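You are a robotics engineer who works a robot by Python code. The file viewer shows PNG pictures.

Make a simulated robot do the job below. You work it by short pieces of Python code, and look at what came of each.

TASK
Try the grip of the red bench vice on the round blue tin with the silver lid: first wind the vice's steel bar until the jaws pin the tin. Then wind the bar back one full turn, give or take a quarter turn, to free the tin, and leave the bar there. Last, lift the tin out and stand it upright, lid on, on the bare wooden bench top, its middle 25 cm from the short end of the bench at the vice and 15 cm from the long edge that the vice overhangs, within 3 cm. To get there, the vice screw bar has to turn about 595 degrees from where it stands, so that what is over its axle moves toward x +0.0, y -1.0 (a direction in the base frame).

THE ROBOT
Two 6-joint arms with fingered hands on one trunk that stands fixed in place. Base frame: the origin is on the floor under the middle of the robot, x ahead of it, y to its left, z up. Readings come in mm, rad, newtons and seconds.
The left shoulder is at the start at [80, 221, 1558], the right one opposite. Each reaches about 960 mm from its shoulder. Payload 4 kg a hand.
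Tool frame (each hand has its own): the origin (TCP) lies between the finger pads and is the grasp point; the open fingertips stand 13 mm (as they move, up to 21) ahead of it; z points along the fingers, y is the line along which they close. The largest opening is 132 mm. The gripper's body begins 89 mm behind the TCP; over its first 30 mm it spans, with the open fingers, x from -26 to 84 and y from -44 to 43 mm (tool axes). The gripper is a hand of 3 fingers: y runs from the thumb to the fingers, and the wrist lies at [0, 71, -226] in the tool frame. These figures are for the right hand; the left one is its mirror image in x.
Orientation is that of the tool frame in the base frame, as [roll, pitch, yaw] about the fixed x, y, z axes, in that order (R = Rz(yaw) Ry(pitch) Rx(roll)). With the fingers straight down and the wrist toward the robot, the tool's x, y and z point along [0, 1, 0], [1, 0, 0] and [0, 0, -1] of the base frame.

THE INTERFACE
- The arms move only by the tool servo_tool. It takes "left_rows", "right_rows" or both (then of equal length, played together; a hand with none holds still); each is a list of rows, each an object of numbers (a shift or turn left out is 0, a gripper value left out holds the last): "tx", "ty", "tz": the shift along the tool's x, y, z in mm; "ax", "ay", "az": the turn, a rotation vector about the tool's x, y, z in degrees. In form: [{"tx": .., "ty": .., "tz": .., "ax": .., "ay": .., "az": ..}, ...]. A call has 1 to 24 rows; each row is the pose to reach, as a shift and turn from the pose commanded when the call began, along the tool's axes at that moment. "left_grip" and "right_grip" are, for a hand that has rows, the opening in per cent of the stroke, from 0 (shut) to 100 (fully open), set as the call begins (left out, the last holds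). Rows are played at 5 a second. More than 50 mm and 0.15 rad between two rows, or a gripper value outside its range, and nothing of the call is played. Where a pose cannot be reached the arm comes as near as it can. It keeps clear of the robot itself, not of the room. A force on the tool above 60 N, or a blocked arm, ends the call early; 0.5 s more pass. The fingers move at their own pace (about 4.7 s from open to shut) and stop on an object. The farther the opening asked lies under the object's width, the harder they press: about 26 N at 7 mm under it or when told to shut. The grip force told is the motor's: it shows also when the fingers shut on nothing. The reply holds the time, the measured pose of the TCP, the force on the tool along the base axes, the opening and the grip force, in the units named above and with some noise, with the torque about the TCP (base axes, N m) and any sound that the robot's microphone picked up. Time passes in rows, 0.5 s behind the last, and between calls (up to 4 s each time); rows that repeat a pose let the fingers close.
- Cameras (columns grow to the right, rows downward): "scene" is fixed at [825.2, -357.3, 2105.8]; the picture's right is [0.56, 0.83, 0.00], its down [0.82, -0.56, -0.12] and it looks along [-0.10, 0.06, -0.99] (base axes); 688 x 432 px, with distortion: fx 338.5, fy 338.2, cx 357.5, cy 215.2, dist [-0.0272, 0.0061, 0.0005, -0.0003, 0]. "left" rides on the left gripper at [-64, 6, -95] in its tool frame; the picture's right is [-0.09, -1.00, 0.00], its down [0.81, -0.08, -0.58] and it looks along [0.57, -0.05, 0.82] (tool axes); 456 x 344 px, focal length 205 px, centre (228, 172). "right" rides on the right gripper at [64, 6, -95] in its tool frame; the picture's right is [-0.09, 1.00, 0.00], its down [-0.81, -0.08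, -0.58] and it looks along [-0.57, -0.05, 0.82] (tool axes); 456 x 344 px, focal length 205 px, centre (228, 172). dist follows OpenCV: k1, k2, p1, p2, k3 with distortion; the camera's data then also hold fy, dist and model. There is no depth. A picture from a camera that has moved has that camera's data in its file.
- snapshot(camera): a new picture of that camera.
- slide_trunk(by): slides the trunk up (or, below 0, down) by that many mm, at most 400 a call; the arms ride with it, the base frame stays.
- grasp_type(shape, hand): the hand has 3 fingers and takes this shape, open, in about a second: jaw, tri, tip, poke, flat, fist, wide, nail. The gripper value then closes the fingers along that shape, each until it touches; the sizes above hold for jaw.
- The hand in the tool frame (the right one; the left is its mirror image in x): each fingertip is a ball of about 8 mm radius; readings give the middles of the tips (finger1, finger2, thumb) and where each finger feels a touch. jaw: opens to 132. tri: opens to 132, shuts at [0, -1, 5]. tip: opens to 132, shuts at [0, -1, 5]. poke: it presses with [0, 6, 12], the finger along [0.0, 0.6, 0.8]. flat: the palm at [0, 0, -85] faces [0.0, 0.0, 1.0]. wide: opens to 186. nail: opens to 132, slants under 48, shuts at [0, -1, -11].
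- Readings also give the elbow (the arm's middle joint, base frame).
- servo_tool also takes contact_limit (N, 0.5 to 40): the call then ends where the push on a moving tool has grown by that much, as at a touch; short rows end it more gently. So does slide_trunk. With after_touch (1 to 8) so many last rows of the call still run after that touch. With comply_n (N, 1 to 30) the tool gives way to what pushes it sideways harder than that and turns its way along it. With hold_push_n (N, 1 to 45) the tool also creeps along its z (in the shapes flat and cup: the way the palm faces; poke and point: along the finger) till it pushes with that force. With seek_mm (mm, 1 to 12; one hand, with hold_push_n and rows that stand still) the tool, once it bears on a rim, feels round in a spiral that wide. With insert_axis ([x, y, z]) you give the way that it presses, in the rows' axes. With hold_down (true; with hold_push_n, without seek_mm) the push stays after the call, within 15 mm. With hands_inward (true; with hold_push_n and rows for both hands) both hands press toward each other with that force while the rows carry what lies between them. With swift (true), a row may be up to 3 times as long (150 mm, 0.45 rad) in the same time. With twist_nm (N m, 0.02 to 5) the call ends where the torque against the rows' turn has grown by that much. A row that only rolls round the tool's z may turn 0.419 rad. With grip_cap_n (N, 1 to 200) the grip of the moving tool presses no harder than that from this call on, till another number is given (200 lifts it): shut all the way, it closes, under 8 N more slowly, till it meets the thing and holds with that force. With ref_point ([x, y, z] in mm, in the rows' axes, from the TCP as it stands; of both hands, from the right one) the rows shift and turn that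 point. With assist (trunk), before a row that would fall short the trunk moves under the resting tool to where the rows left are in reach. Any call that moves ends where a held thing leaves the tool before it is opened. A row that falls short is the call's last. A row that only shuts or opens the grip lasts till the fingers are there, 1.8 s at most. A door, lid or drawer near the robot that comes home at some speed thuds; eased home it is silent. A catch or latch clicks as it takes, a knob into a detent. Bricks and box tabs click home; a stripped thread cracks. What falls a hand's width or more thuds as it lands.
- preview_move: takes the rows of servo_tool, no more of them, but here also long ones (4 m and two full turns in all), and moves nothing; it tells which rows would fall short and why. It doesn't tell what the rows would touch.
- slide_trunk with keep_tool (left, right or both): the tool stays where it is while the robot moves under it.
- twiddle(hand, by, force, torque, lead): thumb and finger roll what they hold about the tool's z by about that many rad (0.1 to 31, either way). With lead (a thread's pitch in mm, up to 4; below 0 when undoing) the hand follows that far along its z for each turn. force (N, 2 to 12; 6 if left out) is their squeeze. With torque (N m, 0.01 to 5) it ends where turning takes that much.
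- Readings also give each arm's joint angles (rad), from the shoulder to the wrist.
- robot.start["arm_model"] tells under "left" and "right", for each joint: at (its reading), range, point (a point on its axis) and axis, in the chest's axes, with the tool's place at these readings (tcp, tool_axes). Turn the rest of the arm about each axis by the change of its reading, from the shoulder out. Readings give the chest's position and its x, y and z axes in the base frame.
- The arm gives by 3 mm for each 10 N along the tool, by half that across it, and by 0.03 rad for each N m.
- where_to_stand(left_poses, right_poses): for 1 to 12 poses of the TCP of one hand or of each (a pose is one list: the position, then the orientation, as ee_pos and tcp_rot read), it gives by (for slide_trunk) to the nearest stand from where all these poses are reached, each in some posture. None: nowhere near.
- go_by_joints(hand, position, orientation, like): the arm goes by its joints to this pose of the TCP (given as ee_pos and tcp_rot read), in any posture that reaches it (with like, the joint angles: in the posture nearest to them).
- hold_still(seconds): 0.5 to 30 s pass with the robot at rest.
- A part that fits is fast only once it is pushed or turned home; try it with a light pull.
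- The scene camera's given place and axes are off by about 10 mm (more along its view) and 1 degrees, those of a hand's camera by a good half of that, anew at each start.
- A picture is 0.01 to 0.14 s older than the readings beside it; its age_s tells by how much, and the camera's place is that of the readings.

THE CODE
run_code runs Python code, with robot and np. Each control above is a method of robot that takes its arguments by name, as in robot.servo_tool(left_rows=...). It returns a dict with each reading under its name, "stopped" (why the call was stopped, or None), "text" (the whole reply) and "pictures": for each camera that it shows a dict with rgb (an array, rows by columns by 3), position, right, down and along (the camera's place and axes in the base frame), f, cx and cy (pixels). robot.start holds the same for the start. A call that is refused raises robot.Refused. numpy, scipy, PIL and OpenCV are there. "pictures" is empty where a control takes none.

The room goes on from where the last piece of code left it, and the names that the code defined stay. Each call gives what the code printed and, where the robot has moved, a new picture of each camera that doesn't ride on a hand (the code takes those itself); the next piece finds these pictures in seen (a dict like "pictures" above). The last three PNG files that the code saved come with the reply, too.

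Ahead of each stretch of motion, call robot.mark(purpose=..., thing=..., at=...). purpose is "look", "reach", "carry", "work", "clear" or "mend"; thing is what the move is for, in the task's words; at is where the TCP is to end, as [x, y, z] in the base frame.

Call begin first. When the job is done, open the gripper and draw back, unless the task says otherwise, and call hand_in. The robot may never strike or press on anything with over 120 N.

Request:
begin()

```text
The code runs in /workdir/runs/start0.
time: 0.0
left_ee_pos: [657.2, -35.7, 1130.4]
left_tcp_rot: [3.141, -0.001, 1.571]
left_ft_force: [-0.2, 0.7, -0.4]
left_wrist_torque: [-0.02, 0.01, 0.0]
left_finger_gap: 131.9
left_grip_force: 0.1
left_shape: jaw
left_fingertips: [[-12.2, 73.8, 5.4], [12.4, 73.9, 5.8], [-0.2, -75.0, 3.9]]
left_joint angles: [-0.377, 1.225, 0.0, 0.133, 0.264, -2.005, 0.407]
left_elbow: [420.2, 85.6, 1466.1]
right_ee_pos: [215.6, -624.8, 941.9]
right_tcp_rot: [-3.139, -0.001, 1.57]
right_ft_force: [-0.2, -0.3, 0.2]
right_wrist_torque: [-0.02, -0.03, 0.0]
right_finger_gap: 132.0
right_grip_force: 0.1
right_shape: jaw
right_fingertips: [[12.2, 73.8, 4.8], [-11.9, 73.9, 4.4], [-0.4, -74.9, 4.5]]
right_joint angles: [1.103, 0.187, 0.0, 1.412, -0.648, -1.885, -1.218]
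right_elbow: [128.0, -316.6, 1198.4]
trunk travel left (down, up): [-811.0, 29.0]
chest position: [3.3, -2.6, 1558.0]
chest axes: [[1.0, 0.0, -0.0027], [0.0, 1.0, 0.0017], [0.0027, -0.0017, 1.0]]
at 0 s; pictures: scene
```

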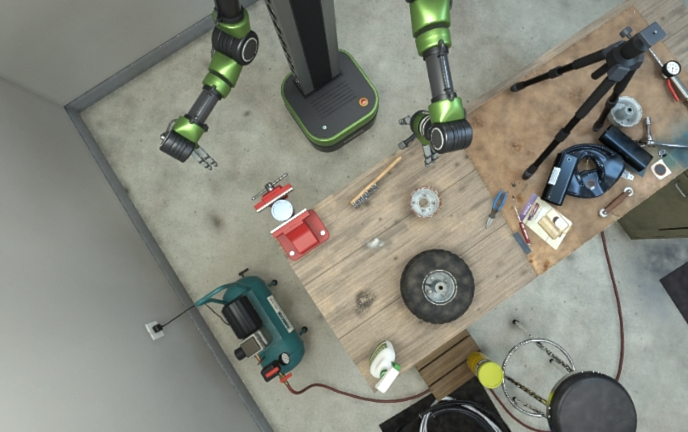

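```python
from PIL import Image
import cv2, json
s=robot.start
print(s.keys())
print(s['arm_model'])
P={c:robot.snapshot(camera=c) for c in ['scene','left','right']}
for c in P:
    print(c, P[c].keys()); 
    p=P[c]['pictures'][c]
    print({k:v for k,v in p.items() if k!='rgb'})
p=P['scene']['pictures']['scene']
Image.fromarray(p['rgb']).resize((1376,864),Image.LANCZOS).save('scene.png')
Image.fromarray(p['rgb'][160:280,230:350]).resize((960,960),Image.BICUBIC).save('vice.png')
Image.fromarray(np.hstack([P[c]['pictures'][c]['rgb'] for c in ['left','right']])).resize((1824,688),Image.LANCZOS).save('hands.png')
```

```text
dict_keys(['stopped', 'text', 'time', 'left_ee_pos', 'left_tcp_rot', 'left_ft_force', 'left_wrist_torque', 'left_finger_gap', 'left_grip_force', 'left_shape', 'left_fingertips', 'left_joint angles', 'left_elbow', 'right_ee_pos', 'right_tcp_rot', 'right_ft_force', 'right_wrist_torque', 'right_finger_gap', 'right_grip_force', 'right_shape', 'right_fingertips', 'right_joint angles', 'right_elbow', 'trunk travel left (down, up)', 'chest position', 'chest axes', 'pictures', 'arm_model'])
{'left': {'at': [-0.37647, 1.22609, 0.0, 0.13247, 0.26354, -2.00521, 0.40719], 'range': [[-1.8675, 1.8675], [-1.15192, 2.16421], [0.0, 0.0], [0.03491, 2.56563], [-2.86234, 2.86234], [-2.00713, 2.00713], [-3.00197, 3.00197]], 'point': [[75.5, 223.6, 103.6], [75.8, 223.5, 0.0], [174.4, 184.5, -37.7], [416.2, 88.8, -89.9], [508.4, 52.3, -149.7], [720.0, -31.3, -198.0], [675.3, -31.5, -251.8]], 'axis': [[-0.0027, 0.0017, 1.0], [-0.3676, -0.93, 0.0006], [0.0, 0.0, 0.0], [-0.3676, -0.93, 0.0006], [-0.9097, 0.3597, 0.2075], [-0.3046, -0.9176, 0.2554], [0.639, 0.002, 0.7692]], 'slides': [False, False, False, False, False, False, False], 'tcp': [650.4, -31.9, -423.9], 'tool_axes':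 [[-0.0001, 1.0, -0.0026], [1.0, 0.0001, 0.005], [0.005, -0.0026, -1.0]]}, 'right': {'at': [1.10392, 0.18745, 0.0, 1.41145, -0.64682, -1.88583, -1.21911], 'range': [[-1.8675, 1.8675], [-1.15192, 2.16421], [0.0, 0.0], [0.03491, 2.56563], [-2.86234, 2.86234], [-2.00713, 2.00713], [-3.00197, 3.00197]], 'point': [[75.5, -218.0, 104.3], [75.8, -218.2, 0.7], [85.5, -237.1, -109.8], [125.0, -314.5, -360.3], [174.8, -413.2, -394.9], [279.5, -620.8, -387.7], [234.7, -620.9, -441.5]], 'axis': [[0.0027, -0.0017, -1.0], [-0.893, -0.4501, -0.0016], [0.0, 0.0, 0.0], [-0.893, -0.4501, -0.0016], [0.4499, -0.8926, 0.0308], [-0.7218, -0.343, 0.6011], [-0.6394, -0.0017, -0.7689]], 'slides': [False, False, False, False, False, False, False], 'tcp': [209.7, -621.3, -613.6], 'tool_axes': [[0.0001, 1.0, -0.0023], [1.0, -0.0001, 0.0044], [0.0044, -0.0024, -1.0]]}}
scene dict_keys(['stopped', 'text', 'taken', 'pictures'])
{'position': array([ 825.2, -357.3, 2105.8]), 'right': array([0.5619, 0.8272, 0.    ]), 'down': array([ 0.8217, -0.5581, -0.1153]), 'along': array([-0.0954,  0.0648, -0.9933]), 'f': 338.5, 'cx': 357.5, 'cy': 215.2, 'fy': 338.2, 'dist': array([-0.0272,  0.0061,  0.0005, -0.0003,  0.    ]), 'model': 'radial', 'age_s': 0.074}
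left dict_keys(['stopped', 'text', 'taken', 'pictures'])
{'position': array([ 662.5,  -99.2, 1225.1]), 'right': array([-9.958e-01, -9.190e-02,  4.000e-04]), 'down': array([-0.0749,  0.8143,  0.5756]), 'along': array([-0.0532,  0.5731, -0.8178]), 'f': 205.0, 'cx': 228.0, 'cy': 172.0, 'age_s': 0.052}
right dict_keys(['stopped', 'text', 'taken', 'pictures'])
{'position': array([ 221. , -561.6, 1036.5]), 'right': array([ 0.9956, -0.0936, -0.0023]), 'down': array([-0.0753, -0.8152,  0.5743]), 'along': array([-0.0556, -0.5716, -0.8187]), 'f': 205.0, 'cx': 228.0, 'cy': 172.0, 'age_s': 0.019}
at 0 s; pictures: scene.png, vice.png, hands.png
```

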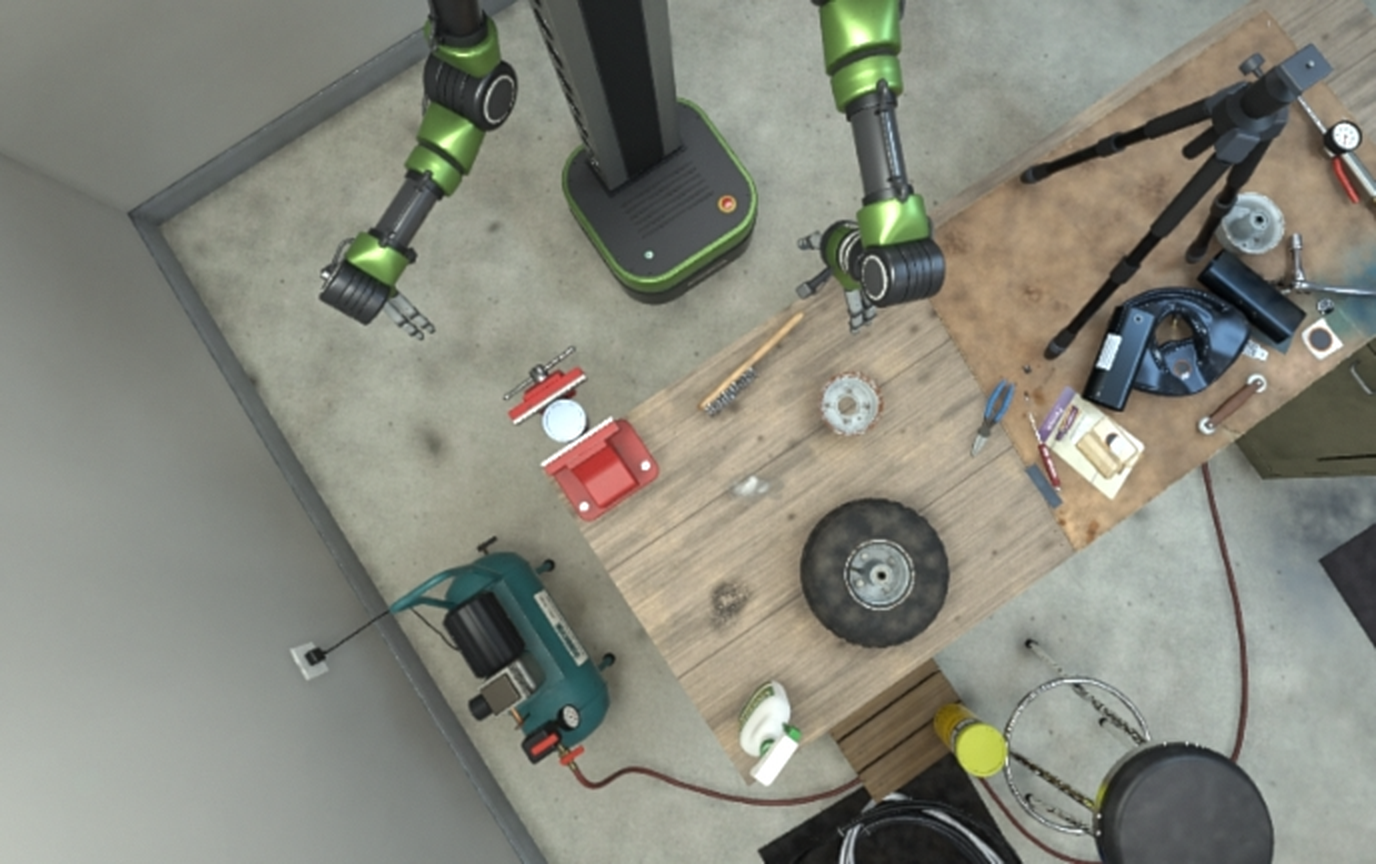

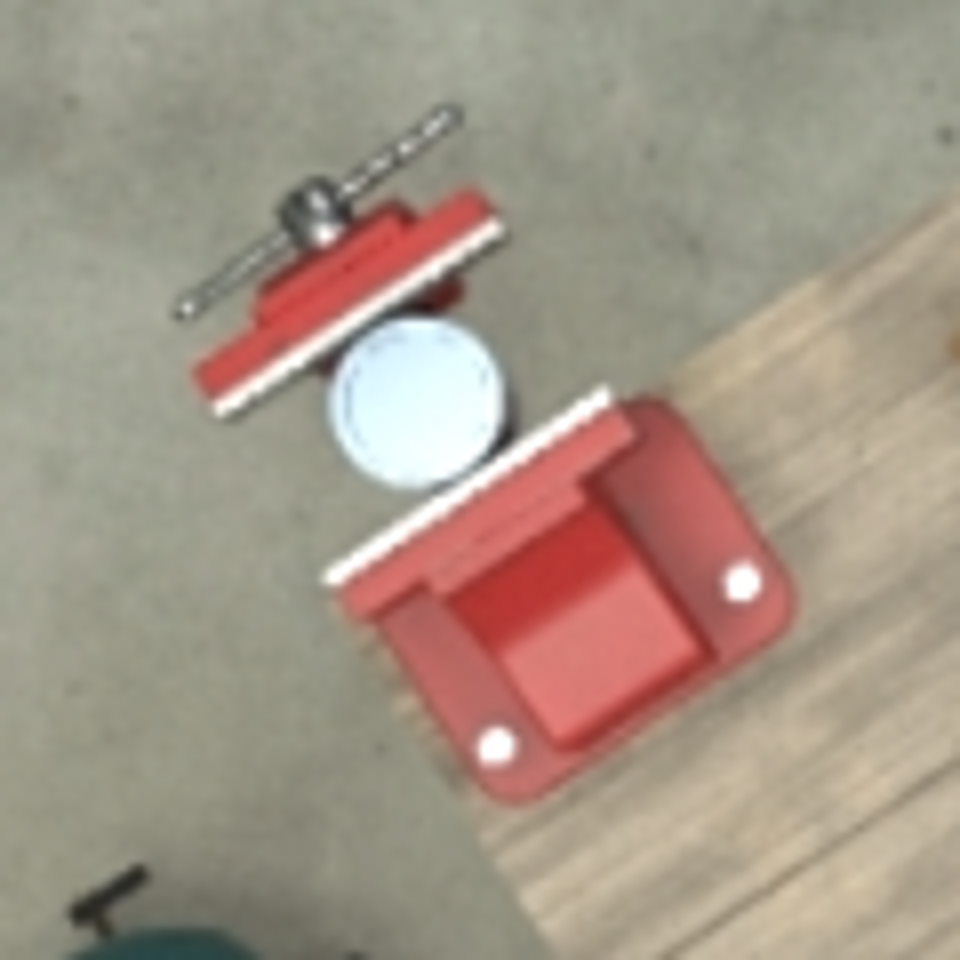

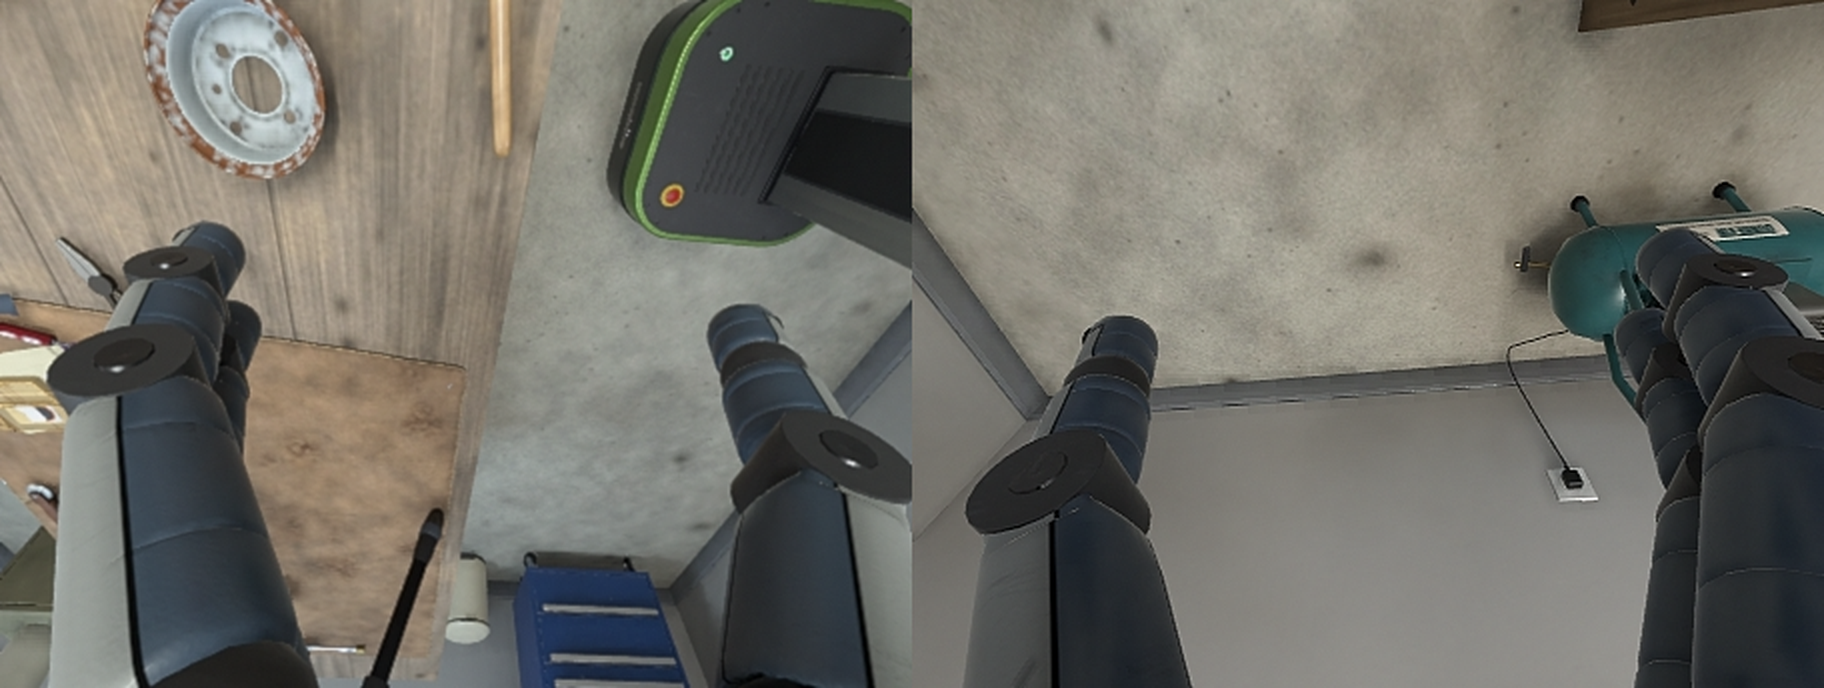

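```python
from scipy.spatial.transform import Rotation as Rot, Slerp
from scipy.optimize import least_squares
np.set_printoptions(precision=3,suppress=True,linewidth=160)
def snap(c,n=1):
    ps=[robot.snapshot(camera=c)['pictures'][c] for i in range(n)]
    p=dict(ps[0]); p['rgb']=np.clip(np.mean([q['rgb'].astype(float) for q in ps],0).round(),0,255).astype(np.uint8)
    for k in ['position','right','down','along']: p[k]=np.mean([q[k] for q in ps],0)
    return p
def KD(p):
    return np.array([[p['f'],0,p['cx']],[0,p.get('fy',p['f']),p['cy']],[0,0,1.]]), np.array(p.get('dist',np.zeros(5)),float)
def ray(p,uv):
    K,D=KD(p); x,y=cv2.undistortPoints(np.array([[uv]],float),K,D)[0,0]
    d=x*np.array(p['right'])+y*np.array(p['down'])+np.array(p['along'])
    return np.array(p['position'],float), d/np.linalg.norm(d)
def onplane(p,uv,v,ax=2):
    o,d=ray(p,uv); return o+d*(v-o[ax])/d[ax]
def proj(p,X):
    K,D=KD(p); X=np.atleast_2d(np.array(X,float))
    Rm=np.array([p['right'],p['down'],p['along']])
    c=(X-p['position'])@Rm.T
    return cv2.projectPoints(c,np.zeros(3),np.zeros(3),K,D)[0][:,0]
def tri(obs):
    A=np.zeros((3,3));b=np.zeros(3);rs=[ray(p,uv) for p,uv in obs]
    for o,d in rs:
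        M=np.eye(3)-np.outer(d,d);A+=M;b+=M@o
    X=np.linalg.solve(A,b)
    return X,[round(float(np.linalg.norm(np.cross(X-o,d))),1) for o,d in rs]
def crop(p,x0,y0,x1,y1,k,name,pts=None):
    im=np.array(Image.fromarray(p['rgb'][y0:y1,x0:x1]).resize(((x1-x0)*k,(y1-y0)*k),Image.BICUBIC))
    if pts is not None:
        for u,v in pts:
            cv2.drawMarker(im,(int((u+.5-x0)*k),int((v+.5-y0)*k)),(0,255,0),cv2.MARKER_CROSS,10,1)
    Image.fromarray(im).save(name)
S0=snap('scene',8); L0=snap('left',4); R0=snap('right',4)
print('brush tip',tri([(S0,(401,157.5)),(L0,(250.5,77))]))
print('pulley hole',tri([(S0,(424,202)),(L0,(129,42))]))
print('plier tip',tri([(S0,(486,227.5)),(L0,(28.5,119))]))
print('tripod foot',tri([(S0,(512,88.5)),(L0,(218,256))]))
crop(S0,380,70,560,240,6,'a.png')
# fingertip check
def Rof(r,h): return Rot.from_euler('xyz',r[h+'_tcp_rot']).as_matrix()
pts=[]
for h in ['left','right']:
    for t in s[h+'_fingertips']:
        pts.append(proj(S0,np.array(s[h+'_ee_pos'])+Rof(s,h)@np.array(t))[0])
print(pts)
crop(S0,140,90,480,280,4,'b.png',pts)
crop(S0,240,165,310,235,14,'c.png')
```

```text
brush tip (array([ 642.847,  -65.509, 1035.748]), [2.9, 2.9])
pulley hole (array([800.678, -61.273, 892.624]), [10.3, 10.3])
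plier tip (array([1010.663,   79.009,  867.045]), [10.0, 10.0])
tripod foot (array([632.683, 525.894, 827.566]), [5.8, 5.8])
[array([425.869, 169.11 ]), array([432.566, 164.65 ]), array([400.429, 126.929]), array([213.183, 169.368]), array([207.378, 173.105]), array([188.953, 137.957])]
at 0 s; pictures: a.png, b.png, c.png
```

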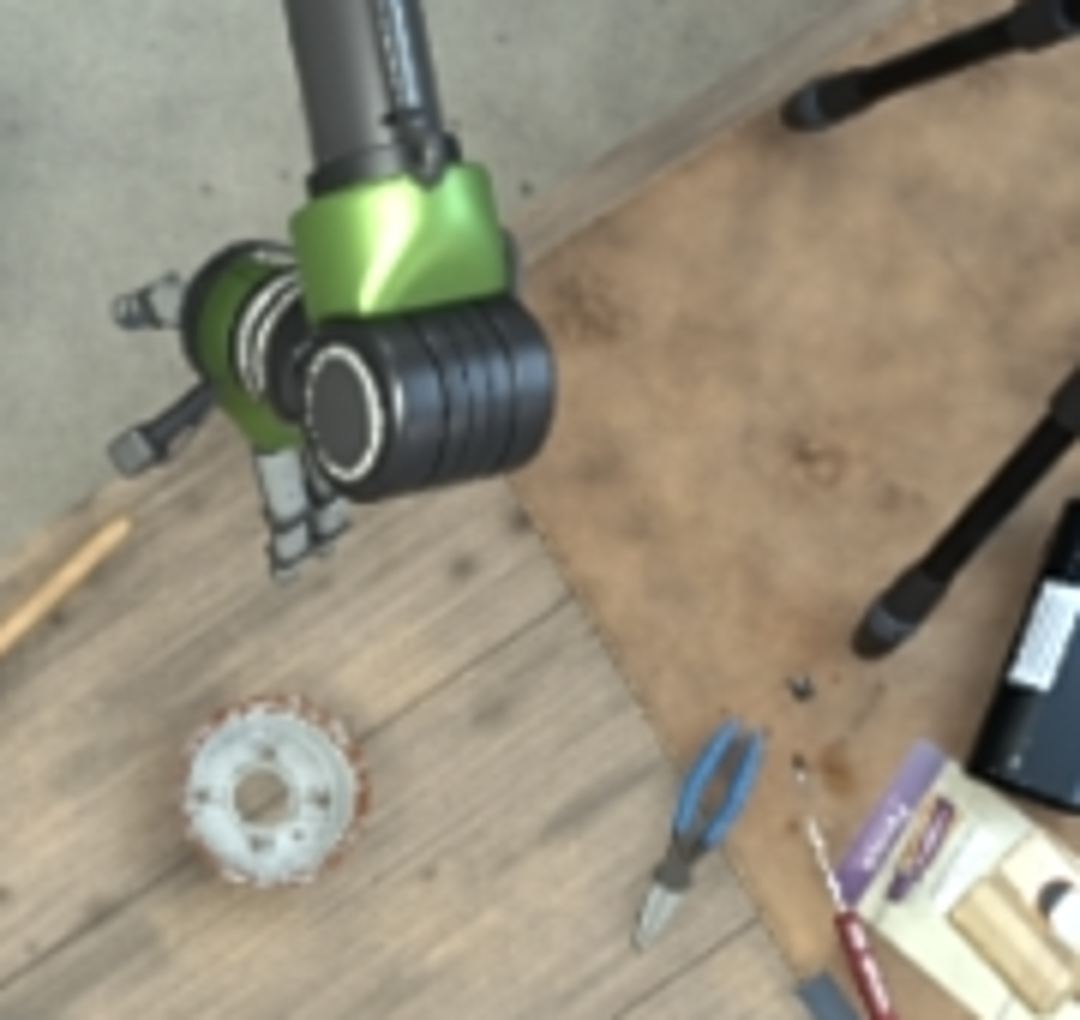

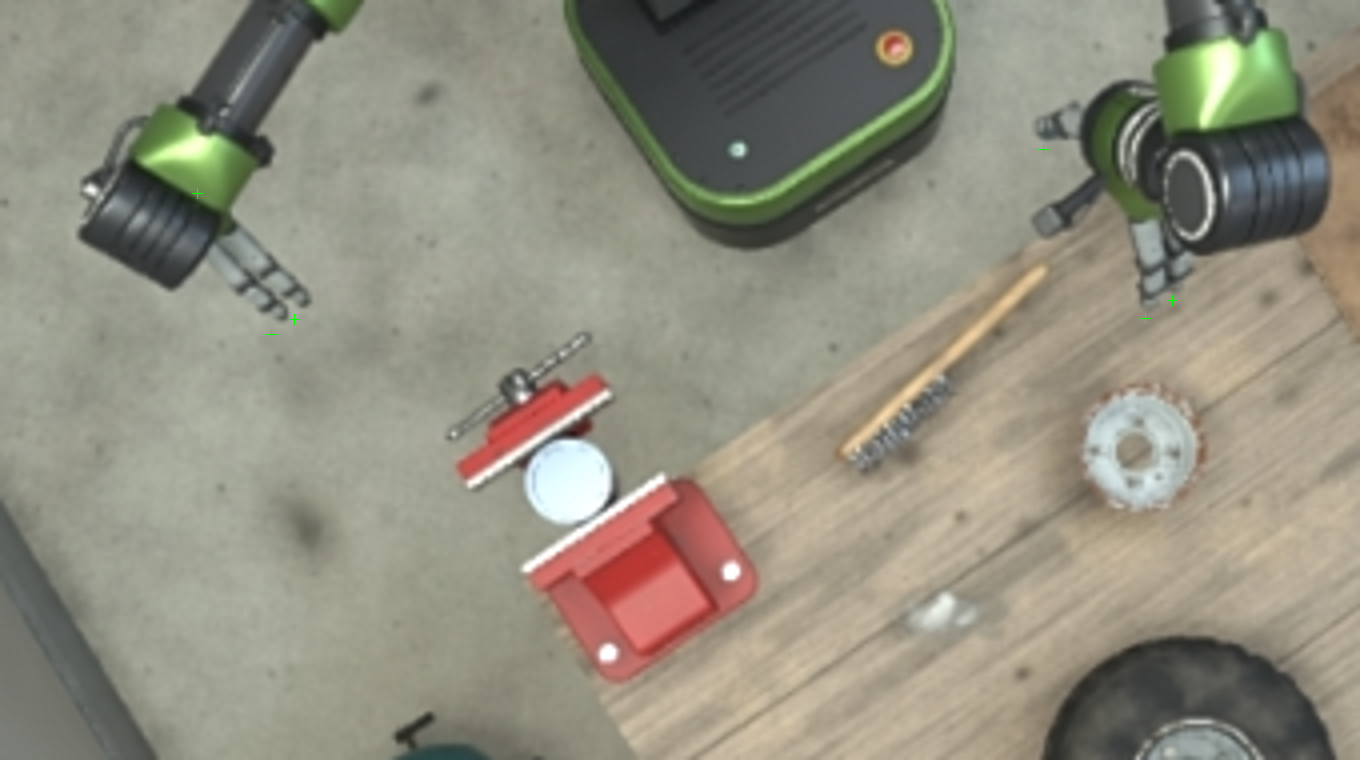

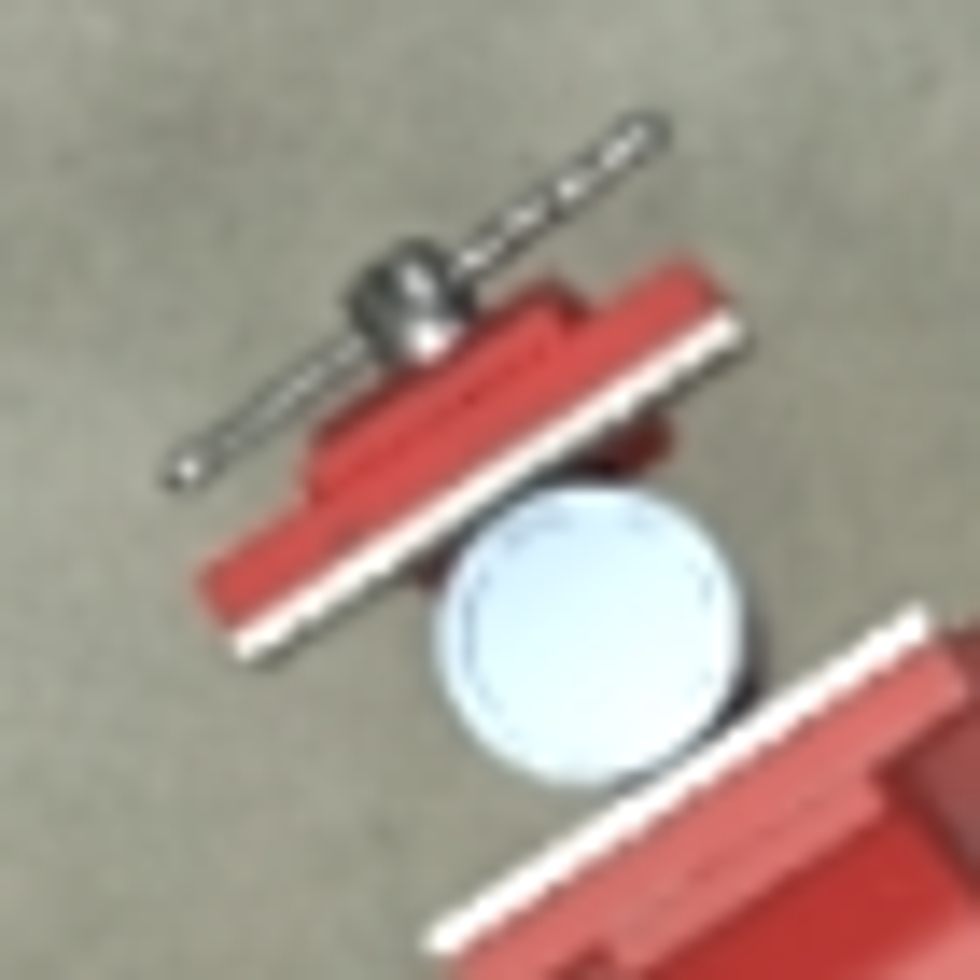

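```python
crop(L0,0,0,456,344,3,'a.png')
crop(R0,0,0,456,344,3,'b.png')
crop(S0,130,220,400,420,5,'c.png')
```

```text
at 0 s; pictures: a.png, b.png, c.png
```

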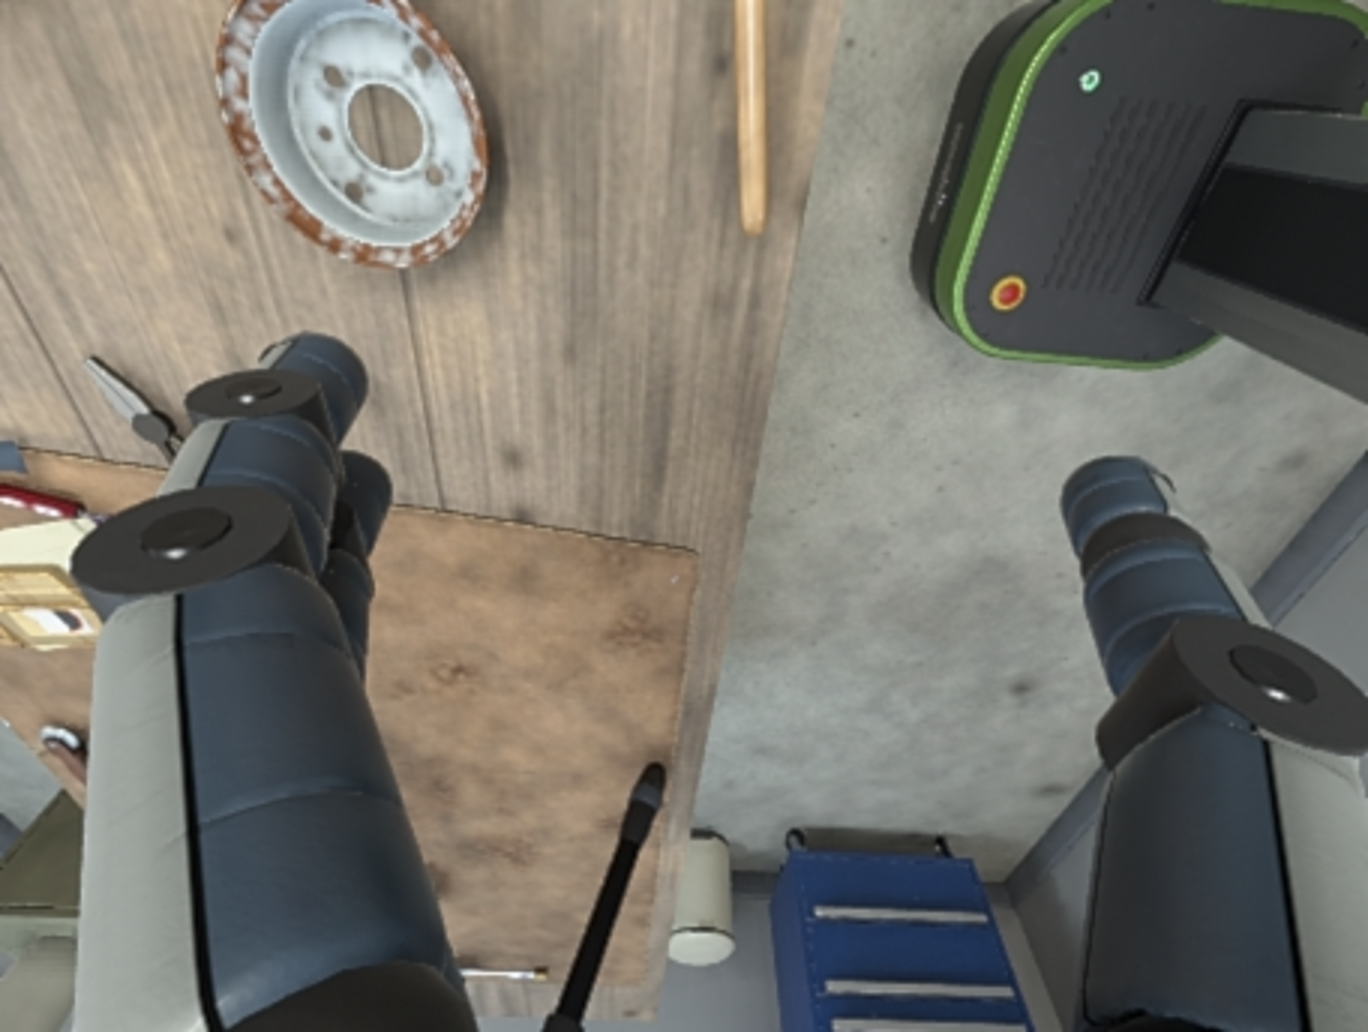

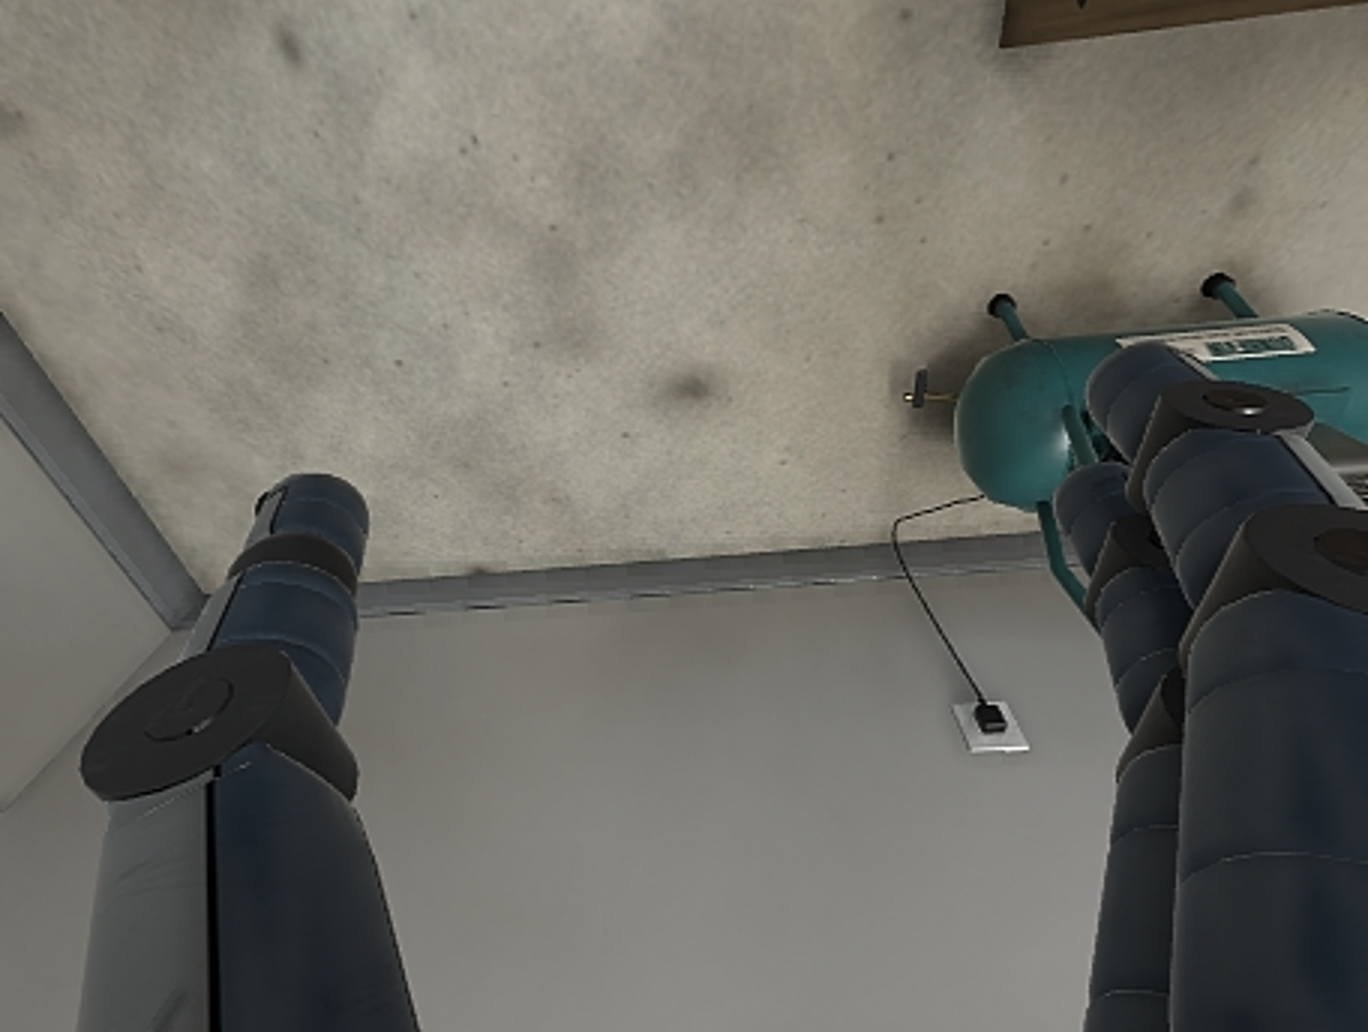

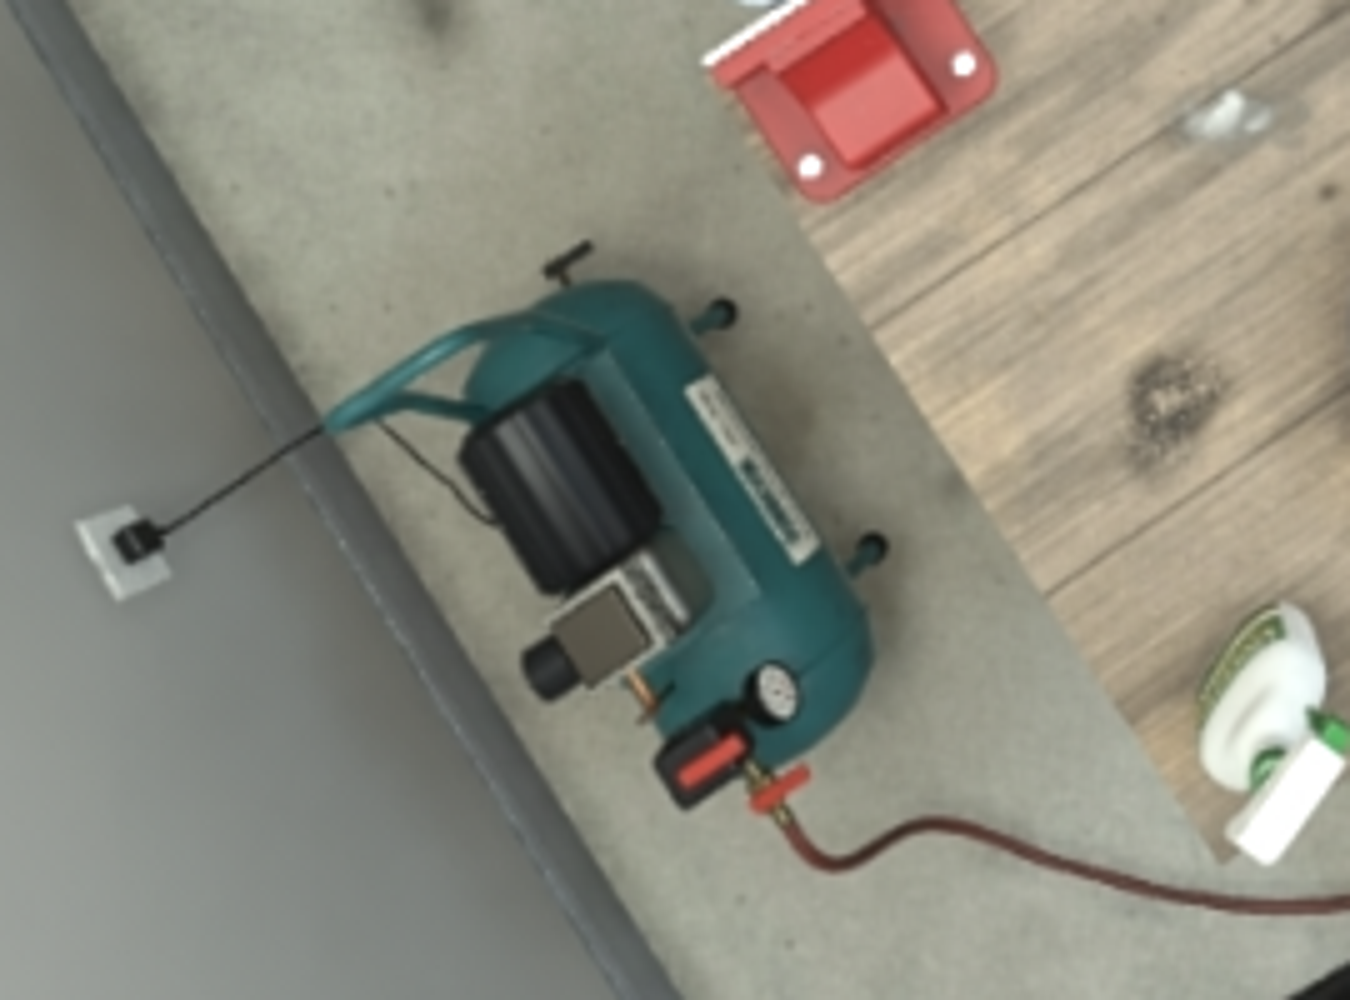

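```python
def U(x,y,x0=0,y0=0,k=3): return (x0+x/k-.5,y0+y/k-.5)
A=lambda x,y:U(x,y,380,70,6); B=lambda x,y:U(x,y,140,90,4); C=lambda x,y:U(x,y,130,220,5)
def corr(p,c):
    q=dict(p); Rm=np.array([p['right'],p['down'],p['along']]).T
    u,_,vt=np.linalg.svd(Rm); Rm=u@vt
    R2=Rm@Rot.from_rotvec(np.radians(c[:3])).as_matrix()
    q['right'],q['down'],q['along']=R2.T
    q['position']=np.array(p['position'])+Rm@c[3:6]
    return q
# (kind, dz, [(cam,pic,uv)])
feat=[('b',10,[('s',S0,A(125,522)),('l',L0,U(754,228))]),
('b',3,[('s',S0,A(262,795)),('l',L0,U(385,127))]),
('b',4,[('s',S0,A(640,945)),('l',L0,U(90,360))]),
('b',0,[('s',S0,A(462,567)),('l',L0,U(513,456))]),
('b',2,[('s',S0,A(820,460)),('l',L0,U(450,672))]),
('b',1,[('s',S0,A(574,595)),('l',L0,U(442,510))]),
('b',8,[('s',S0,A(790,112)),('l',L0,U(654,770))]),
('x',0,[('s',S0,B(894,47)),('l',L0,U(1009,292))]),
('x',0,[('s',S0,B(738,149)),('l',L0,U(1090,80))]),
('f',0,[('s',S0,B(308,532)),('r',R0,U(692,387))]),
('f',0,[('s',S0,B(428,94)),('r',R0,U(289,46))]),
('f',8,[('s',S0,C(722,313)),('r',R0,U(1001,305))]),
('f',8,[('s',S0,C(873,547)),('r',R0,U(1217,286))]),
('x',0,[('s',S0,C(568,259)),('r',R0,U(920,388))]),
('x',0,[('s',S0,C(75,524)),('r',R0,U(972,752))]),
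('x',0,[('s',S0,C(119,600)),('r',R0,U(1029,750))]),
]
tipw=lambda h,i:np.array(s[h+'_ee_pos'])+Rof(s,h)@np.array(s[h+'_fingertips'][i])
known=[(tipw('left',0),S0,A(285,566)),(tipw('left',2),S0,A(130,312)),(tipw('right',0),S0,B(300,297)),(tipw('right',1),S0,B(278,310))]
def BA(feat,known):
    X0=[tri([(p,uv) for c,p,uv in f[2]])[0] for f in feat]
    def res(v):
        cc={'s':v[0:6],'l':v[6:12],'r':v[12:18]}; H=v[18]; r=[]
        r+=list(v[0:3]/.7)+list(v[3:6]/[7,7,12])
        for o in (6,12): r+=list(v[o:o+3]/.4)+list(v[o+3:o+6]/4)
        for i,f in enumerate(feat):
            X=v[19+3*i:22+3*i]
            if f[0]=='b': r.append((X[2]-H-f[1])/2)
            if f[0]=='f': r.append((X[2]-f[1])/3)
            for c,p,uv in f[2]: r+=list((proj(corr(p,cc[c]),X)[0]-uv)/.6)
        for X,p,uv in known: r+=list((proj(corr(p,cc['s']),X)[0]-uv)/.7)
        return np.array(r)
    o=least_squares(res,np.r_[np.zeros(18),850,np.ravel(X0)],loss='soft_l1',x_scale='jac')
    cov=np.linalg.inv(o.jac.T@o.jac)
    print('cost',o.cost,'H',o.x[18],cov[18,18]**.5); print(o.x[:18].reshape(3,6))
    return o
o=BA(feat,known); print(o.x[19:].reshape(-1,3)); print(o.fun.round(1))
CC={'s':o.x[:6],'l':o.x[6:12],'r':o.x[12:18]};H=o.x[18]
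Sc=corr(S0,CC['s'])
V=lambda x,y:U(x,y,240,165,14)
for n,uv in [('edge1',B(700,468)),('edge2',B(1020,252)),('short1',C(800,225)),('short2',C(1222,862))]: print(n,onplane(Sc,uv,H))
for dz in (0,50,100):
  for n,uv in [('barL',V(648,130)),('barR',V(183,472)),('hub',V(412,300)),('tin',V(590,633)),('mj1',V(243,655)),('mj2',V(738,325)),('fj1',V(428,940)),('fj2',V(920,612))]: print(dz,n,onplane(Sc,uv,H+dz))
```

```text
cost 7.130191263105117 H 855.5917680814207 7.4220451523591775
[[-1.083 -0.277 -0.13   2.082 -2.929 -3.078]
 [-0.573 -0.118  0.064 -5.338  2.359  1.161]
 [-0.132 -0.025 -0.112  0.099  0.318  0.866]]
[[  625.364   -33.013   865.512]
 [  816.857   -61.347   858.759]
 [ 1023.076    79.914   858.983]
 [  767.743   127.892   855.286]
 [  839.796   357.683   857.396]
 [  822.313   177.079   856.626]
 [  646.873   479.623   864.681]
 [  142.794   132.108   245.449]
 [  148.158  -137.409   253.45 ]
 [  189.046 -1006.419    -0.372]
 [ -308.115  -471.461    -0.025]
 [  705.143  -904.706     8.12 ]
 [ 1043.981  -904.855     8.465]
 [  556.401  -995.46    105.52 ]
 [  558.479 -1387.51    502.894]
 [  640.28  -1389.798   501.957]]
[-1.5 -0.4 -0.2  0.3 -0.4 -0.3 -1.4 -0.3  0.2 -1.3  0.6  0.3 -0.3 -0.1 -0.3  0.   0.1  0.2 -0.  -0.2 -0.9 -0.3 -0.1  0.1 -0.2  0.3  0.   0.1 -0.3 -0.1 -0.4
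 -0.2  0.  -0.2 -0.5 -0.1 -0.2  0.2 -0.1 -0.1  0.2  0.   0.2  0.   0.1 -0.3 -0.1 -0.2  0.5  1.6  0.3  0.7 -0.9 -0.4  0.4  0.   0.5 -0.1  0.7  0.3  0.4 -0.1
  0.  -0.6  0.4  0.3 -0.  -0.1 -0.1  0.1 -0.   0.  -0.   0.1 -0.1 -0.1  0.2 -0.1  0.4 -0.2 -0.3  0.2 -0.  -0.   0.1  0.2  0.1 -0.2  0.2 -0.1 -0.   0.1 -0.1
 -0.1  0.   0.7 -0.1  0.2 -0.2 -0.2  0.5]
edge1 [ 603.307 -405.59   855.592]
edge2 [600.666 -40.735 855.592]
short1 [ 731.336 -600.014  855.592]
short2 [1277.634 -596.546  855.592]
0 barL [ 438.353 -427.158  855.592]
0 barR [ 446.558 -581.257  855.592]
0 hub [ 441.734 -505.046  855.592]
0 tin [ 544.537 -514.049  855.592]
0 mj1 [ 497.386 -594.29   855.592]
0 mj2 [ 496.804 -435.982  855.592]
0 fj1 [ 589.342 -594.195  855.592]
0 fj2 [ 589.249 -437.886  855.592]
50 barL [ 453.745 -424.246  905.592]
50 barR [ 461.622 -572.199  905.592]
50 hub [ 456.991 -499.027  905.592]
50 tin [ 555.693 -507.671  905.592]
50 mj1 [ 510.423 -584.712  905.592]
50 mj2 [ 509.864 -432.718  905.592]
50 fj1 [ 598.712 -584.621  905.592]
50 fj2 [ 598.622 -434.546  905.592]
100 barL [ 469.137 -421.334  955.592]
100 barR [ 476.687 -563.14   955.592]
100 hub [ 472.248 -493.008  955.592]
100 tin [ 566.85  -501.294  955.592]
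100 mj1 [ 523.46  -575.133  955.592]
100 mj2 [ 522.925 -429.454  955.592]
100 fj1 [ 608.081 -575.046  955.592]
100 fj2 [ 607.995 -431.206  955.592]
at 0 s; pictures: none, as the robot has not moved
```

```python
AM=s['arm_model']['right']
def FK(q,chest,axes=None):
    Rm=np.eye(3);t=np.zeros(3);pts=[]
    for i in range(7):
        a=np.array(AM['axis'][i]);p=np.array(AM['point'][i])
        pts.append(Rm@p+t)
        Ri=Rot.from_rotvec(a*(q[i]-AM['at'][i])).as_matrix()
        t=t+Rm@(p-Ri@p);Rm=Rm@Ri
    Ca=np.array(s['chest axes']).T
    return Ca@(Rm@np.array(AM['tcp'])+t)+chest, Ca@Rm@np.array(AM['tool_axes']).T,[Ca@p+chest for p in pts]
ch0=np.array(s['chest position'])
print(FK(s['right_joint angles'],ch0)[:2])
idx=[0,1,3,4,5,6];rng=np.array(AM['range'])[idx]
def IK(p,Rm,q0,chest):
    def f(v):
        q=np.zeros(7);q[idx]=v;a,b,_=FK(q,chest)
        return np.r_[a-p,200*Rot.from_matrix(Rm.T@b).as_rotvec()]
    o=least_squares(f,np.clip(np.array(q0)[idx],rng[:,0]+1e-4,rng[:,1]-1e-4),bounds=(rng[:,0],rng[:,1]))
    q=np.zeros(7);q[idx]=o.x;return q,np.linalg.norm(o.fun)
Rdown=np.array([[0,1,0],[1,0,0],[0,0,-1.]]).T
def Rp(deg,yaw=0): # tool z pitched up from straight down by deg
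    return Rot.from_euler('z',yaw,degrees=True).as_matrix()@Rot.from_euler('y',-deg,degrees=True).as_matrix()@Rdown
print(Rp(90))
def path(wps,ns):
    out=[]
    for (p0,R0_),(p1,R1),n in zip(wps[:-1],wps[1:],ns):
        sl=Slerp([0,1],Rot.from_matrix([R0_,R1]))
        for k in range(1,n+1): out.append((np.array(p0)+(np.array(p1)-np.array(p0))*k/n,sl(k/n).as_matrix()))
    return out
def sim(ps,q,chest,every=1):
    for i,(p,Rm) in enumerate(ps):
        q,e=IK(p,Rm,q,chest)
        if i%every==0 or i==len(ps)-1 or e>2: print(i,p.round(),q.round(2),round(e,1),'elbow',FK(q,chest)[2][3].round())
    return q
for dz in (-140,):
    ch=ch0+[0,0,dz]
    ps=path([(np.array(s['right_ee_pos'])+[0,0,dz],Rdown),([380,-443,890],Rp(90)),([455,-443,890],Rp(90))],[12,2])
    ps+=[(np.array([455,-500+60*np.cos(a),905+60*np.sin(a)]),Rp(90)) for a in np.radians(np.arange(0,361,45))]
    q=sim(ps,s['right_joint angles'],ch)
```

```text
(array([ 211.478, -623.001,  942.815]), array([[-0.   ,  1.   ,  0.001],
       [ 1.   ,  0.   , -0.003],
       [-0.003,  0.001, -1.   ]]))
[[ 0.  0.  1.]
 [ 1.  0.  0.]
 [ 0.  1. -0.]]
0 [ 229. -610.  809.] [ 1.11  0.14  0.    1.51 -0.53 -1.88 -1.22] 0.0 elbow [ 118. -301. 1052.]
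1 [ 243. -594.  817.] [ 1.14  0.08  0.    1.62 -0.41 -1.87 -1.22] 0.0 elbow [ 108. -283. 1047.]
2 [ 257. -579.  824.] [ 1.16  0.03  0.    1.7  -0.29 -1.84 -1.22] 0.0 elbow [  98. -264. 1044.]
3 [ 270. -564.  831.] [ 1.18 -0.03  0.    1.77 -0.17 -1.8  -1.22] 0.0 elbow [  89. -246. 1042.]
4 [ 284. -549.  839.] [ 1.21 -0.08  0.    1.82 -0.04 -1.75 -1.22] 0.0 elbow [  82. -228. 1041.]
5 [ 298. -534.  846.] [ 1.24 -0.13  0.    1.86  0.08 -1.69 -1.22] 0.0 elbow [  75. -209. 1041.]
6 [ 312. -519.  853.] [ 1.26 -0.18  0.    1.88  0.21 -1.62 -1.24] 0.0 elbow [  70. -191. 1043.]
7 [ 325. -504.  861.] [ 1.28 -0.23  0.    1.88  0.33 -1.55 -1.27] 0.0 elbow [  65. -175. 1044.]
8 [ 339. -488.  868.] [ 1.29 -0.27  0.    1.87  0.46 -1.47 -1.3 ] 0.0 elbow [  61. -159. 1047.]
9 [ 353. -473.  875.] [ 1.29 -0.31  0.    1.85  0.59 -1.39 -1.35] 0.0 elbow [  57. -146. 1049.]
10 [ 366. -458.  883.] [ 1.27 -0.34  0.    1.82  0.73 -1.3  -1.41] 0.0 elbow [  53. -136. 1052.]
11 [ 380. -443.  890.] [ 1.24 -0.36  0.    1.77  0.88 -1.22 -1.49] 0.0 elbow [  48. -129. 1054.]
12 [ 418. -443.  890.] [ 1.1  -0.32  0.    1.74  0.86 -1.11 -1.38] 0.0 elbow [  42. -147. 1051.]
13 [ 455. -443.  890.] [ 0.98 -0.27  0.    1.7   0.83 -1.03 -1.28] 0.0 elbow [  43. -167. 1047.]
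14 [ 455. -440.  905.] [ 0.97 -0.29  0.    1.76  0.81 -1.05 -1.24] 0.0 elbow [  39. -162. 1048.]
15 [ 455. -458.  947.] [ 1.01 -0.27  0.    1.87  0.78 -1.17 -1.16] 0.0 elbow [  46. -168. 1046.]
16 [ 455. -500.  965.] [ 1.08 -0.17  0.    1.84  0.79 -1.26 -1.17] 0.0 elbow [  66. -197. 1042.]
17 [ 455. -542.  947.] [ 1.13 -0.07  0.    1.68  0.81 -1.27 -1.25] 0.0 elbow [  84. -231. 1041.]
18 [ 455. -560.  905.] [ 1.15 -0.01  0.    1.5   0.85 -1.2  -1.36] 0.0 elbow [  93. -251. 1043.]
19 [ 455. -542.  863.] [ 1.13 -0.02  0.    1.38  0.89 -1.1  -1.45] 0.0 elbow [  91. -247. 1042.]
20 [ 455. -500.  845.] [ 1.08 -0.11  0.    1.42  0.91 -1.03 -1.46] 0.0 elbow [  78. -218. 1041.]
21 [ 455. -458.  863.] [ 1.01 -0.22  0.    1.58  0.88 -1.   -1.37] 0.0 elbow [  55. -182. 1044.]
22 [ 455. -440.  905.] [ 0.97 -0.29  0.    1.76  0.81 -1.05 -1.24] 0.0 elbow [  39. -162. 1048.]
at 0 s; pictures: none, as the robot has not moved
```

```python
CMD=[np.array(s['right_ee_pos']),Rdown.copy()]
last=s
def rows_of(ps,base=None):
    p0,R0_=base or CMD; rows=[]
    for p,Rm in ps:
        t=R0_.T@(np.array(p)-p0);a=Rot.from_matrix(R0_.T@Rm).as_rotvec(degrees=True)
        rows.append(dict(tx=float(t[0]),ty=float(t[1]),tz=float(t[2]),ax=float(a[0]),ay=float(a[1]),az=float(a[2])))
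    return rows
def show(r):
    print('stopped:',r['stopped']); print('\n'.join(l for l in r['text'].split('\n') if not l.startswith('left_') and not l.startswith('chest axes')))
def go(ps,grip=None,quiet=False,**kw):
    global last,CMD
    if grip is not None: kw['right_grip']=grip
    r=robot.servo_tool(right_rows=rows_of(ps),**kw); last=r
    if r['stopped']: CMD=[np.array(r['right_ee_pos']),Rof(r,'right')]
    else: CMD=[np.array(ps[-1][0],float),ps[-1][1]]
    if not quiet: show(r)
    return r
def ease(p0,R0_,p1,R1,n):
    sl=Slerp([0,1],Rot.from_matrix([R0_,R1]));out=[]
    for k in range(1,n+1):
        u=k/n;u=.5*u+.5*(u*u*(3-2*u));u=min(u,1)
        out.append((np.array(p0)+(np.array(p1,float)-p0)*u,sl(u).as_matrix()))
    return out
def pose(p,Rm): return [float(x) for x in p]+[float(x) for x in Rot.from_matrix(Rm).as_euler('xyz')]
ps=ease(CMD[0],CMD[1],[335,-495,942],Rp(90),15)
circ=[(np.array([460,-500+52*np.cos(a),905+52*np.sin(a)]),Rp(90)) for a in np.radians(np.arange(0,360,45))]
print(robot.preview_move(right_rows=rows_of(ps+circ))['text'])
print(robot.where_to_stand(right_poses=[pose(*c) for c in circ])['text'])
for yaw in (90,135,180,-90):
    print(yaw,robot.where_to_stand(right_poses=[pose([567,-501,950],Rp(0,yaw)),pose([752,-349,900],Rp(0,yaw))])['text'])
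```

```text
every row is in reach
right fingertips at the last pose, as now bent (base frame): [[463.0, -450.0, 942.0], [463.0, -474.0, 942.0], [462.0, -462.0, 793.0]]
by: -200.0
90 by: None
135 by: -400.0
180 by: -400.0
-90 by: None
at 0 s; pictures: scene
```

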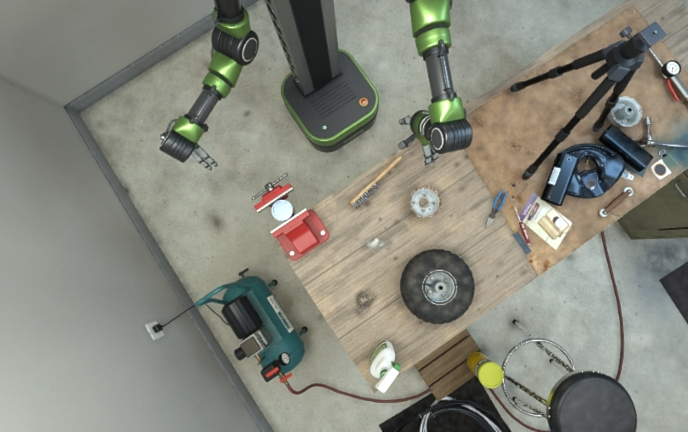

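```python
robot.mark(purpose='reach',thing="the vice's steel bar",at=[335,-495,942])
r=go(ps,grip=55)
R1=snap('right',4);S1=snap('scene',6);r1=r
crop(R1,0,0,456,344,3,'a.png')
```

```text
stopped: None
time: 4.2
right_ee_pos: [332.6, -492.3, 942.2]
right_tcp_rot: [1.572, 0.0, 1.575]
right_ft_force: [-0.2, -0.2, 0.3]
right_wrist_torque: [-0.02, 0.0, 0.02]
right_finger_gap: 73.1
right_grip_force: 0.1
right_shape: jaw
right_fingertips: [[12.6, 43.9, 4.9], [-11.8, 44.5, 4.5], [-0.1, -45.8, 4.2]]
right_joint angles: [1.482, -0.175, 0.0, 1.344, 0.932, -1.253, -1.836]
right_elbow: [78.1, -192.5, 1179.7]
right joints allow a turn about the tool's z of: [1.396, -0.873]
trunk travel left (down, up): [-811.0, 29.0]
chest position: [3.1, -2.4, 1558.1]
at 4 s; pictures: scene, a.png
```

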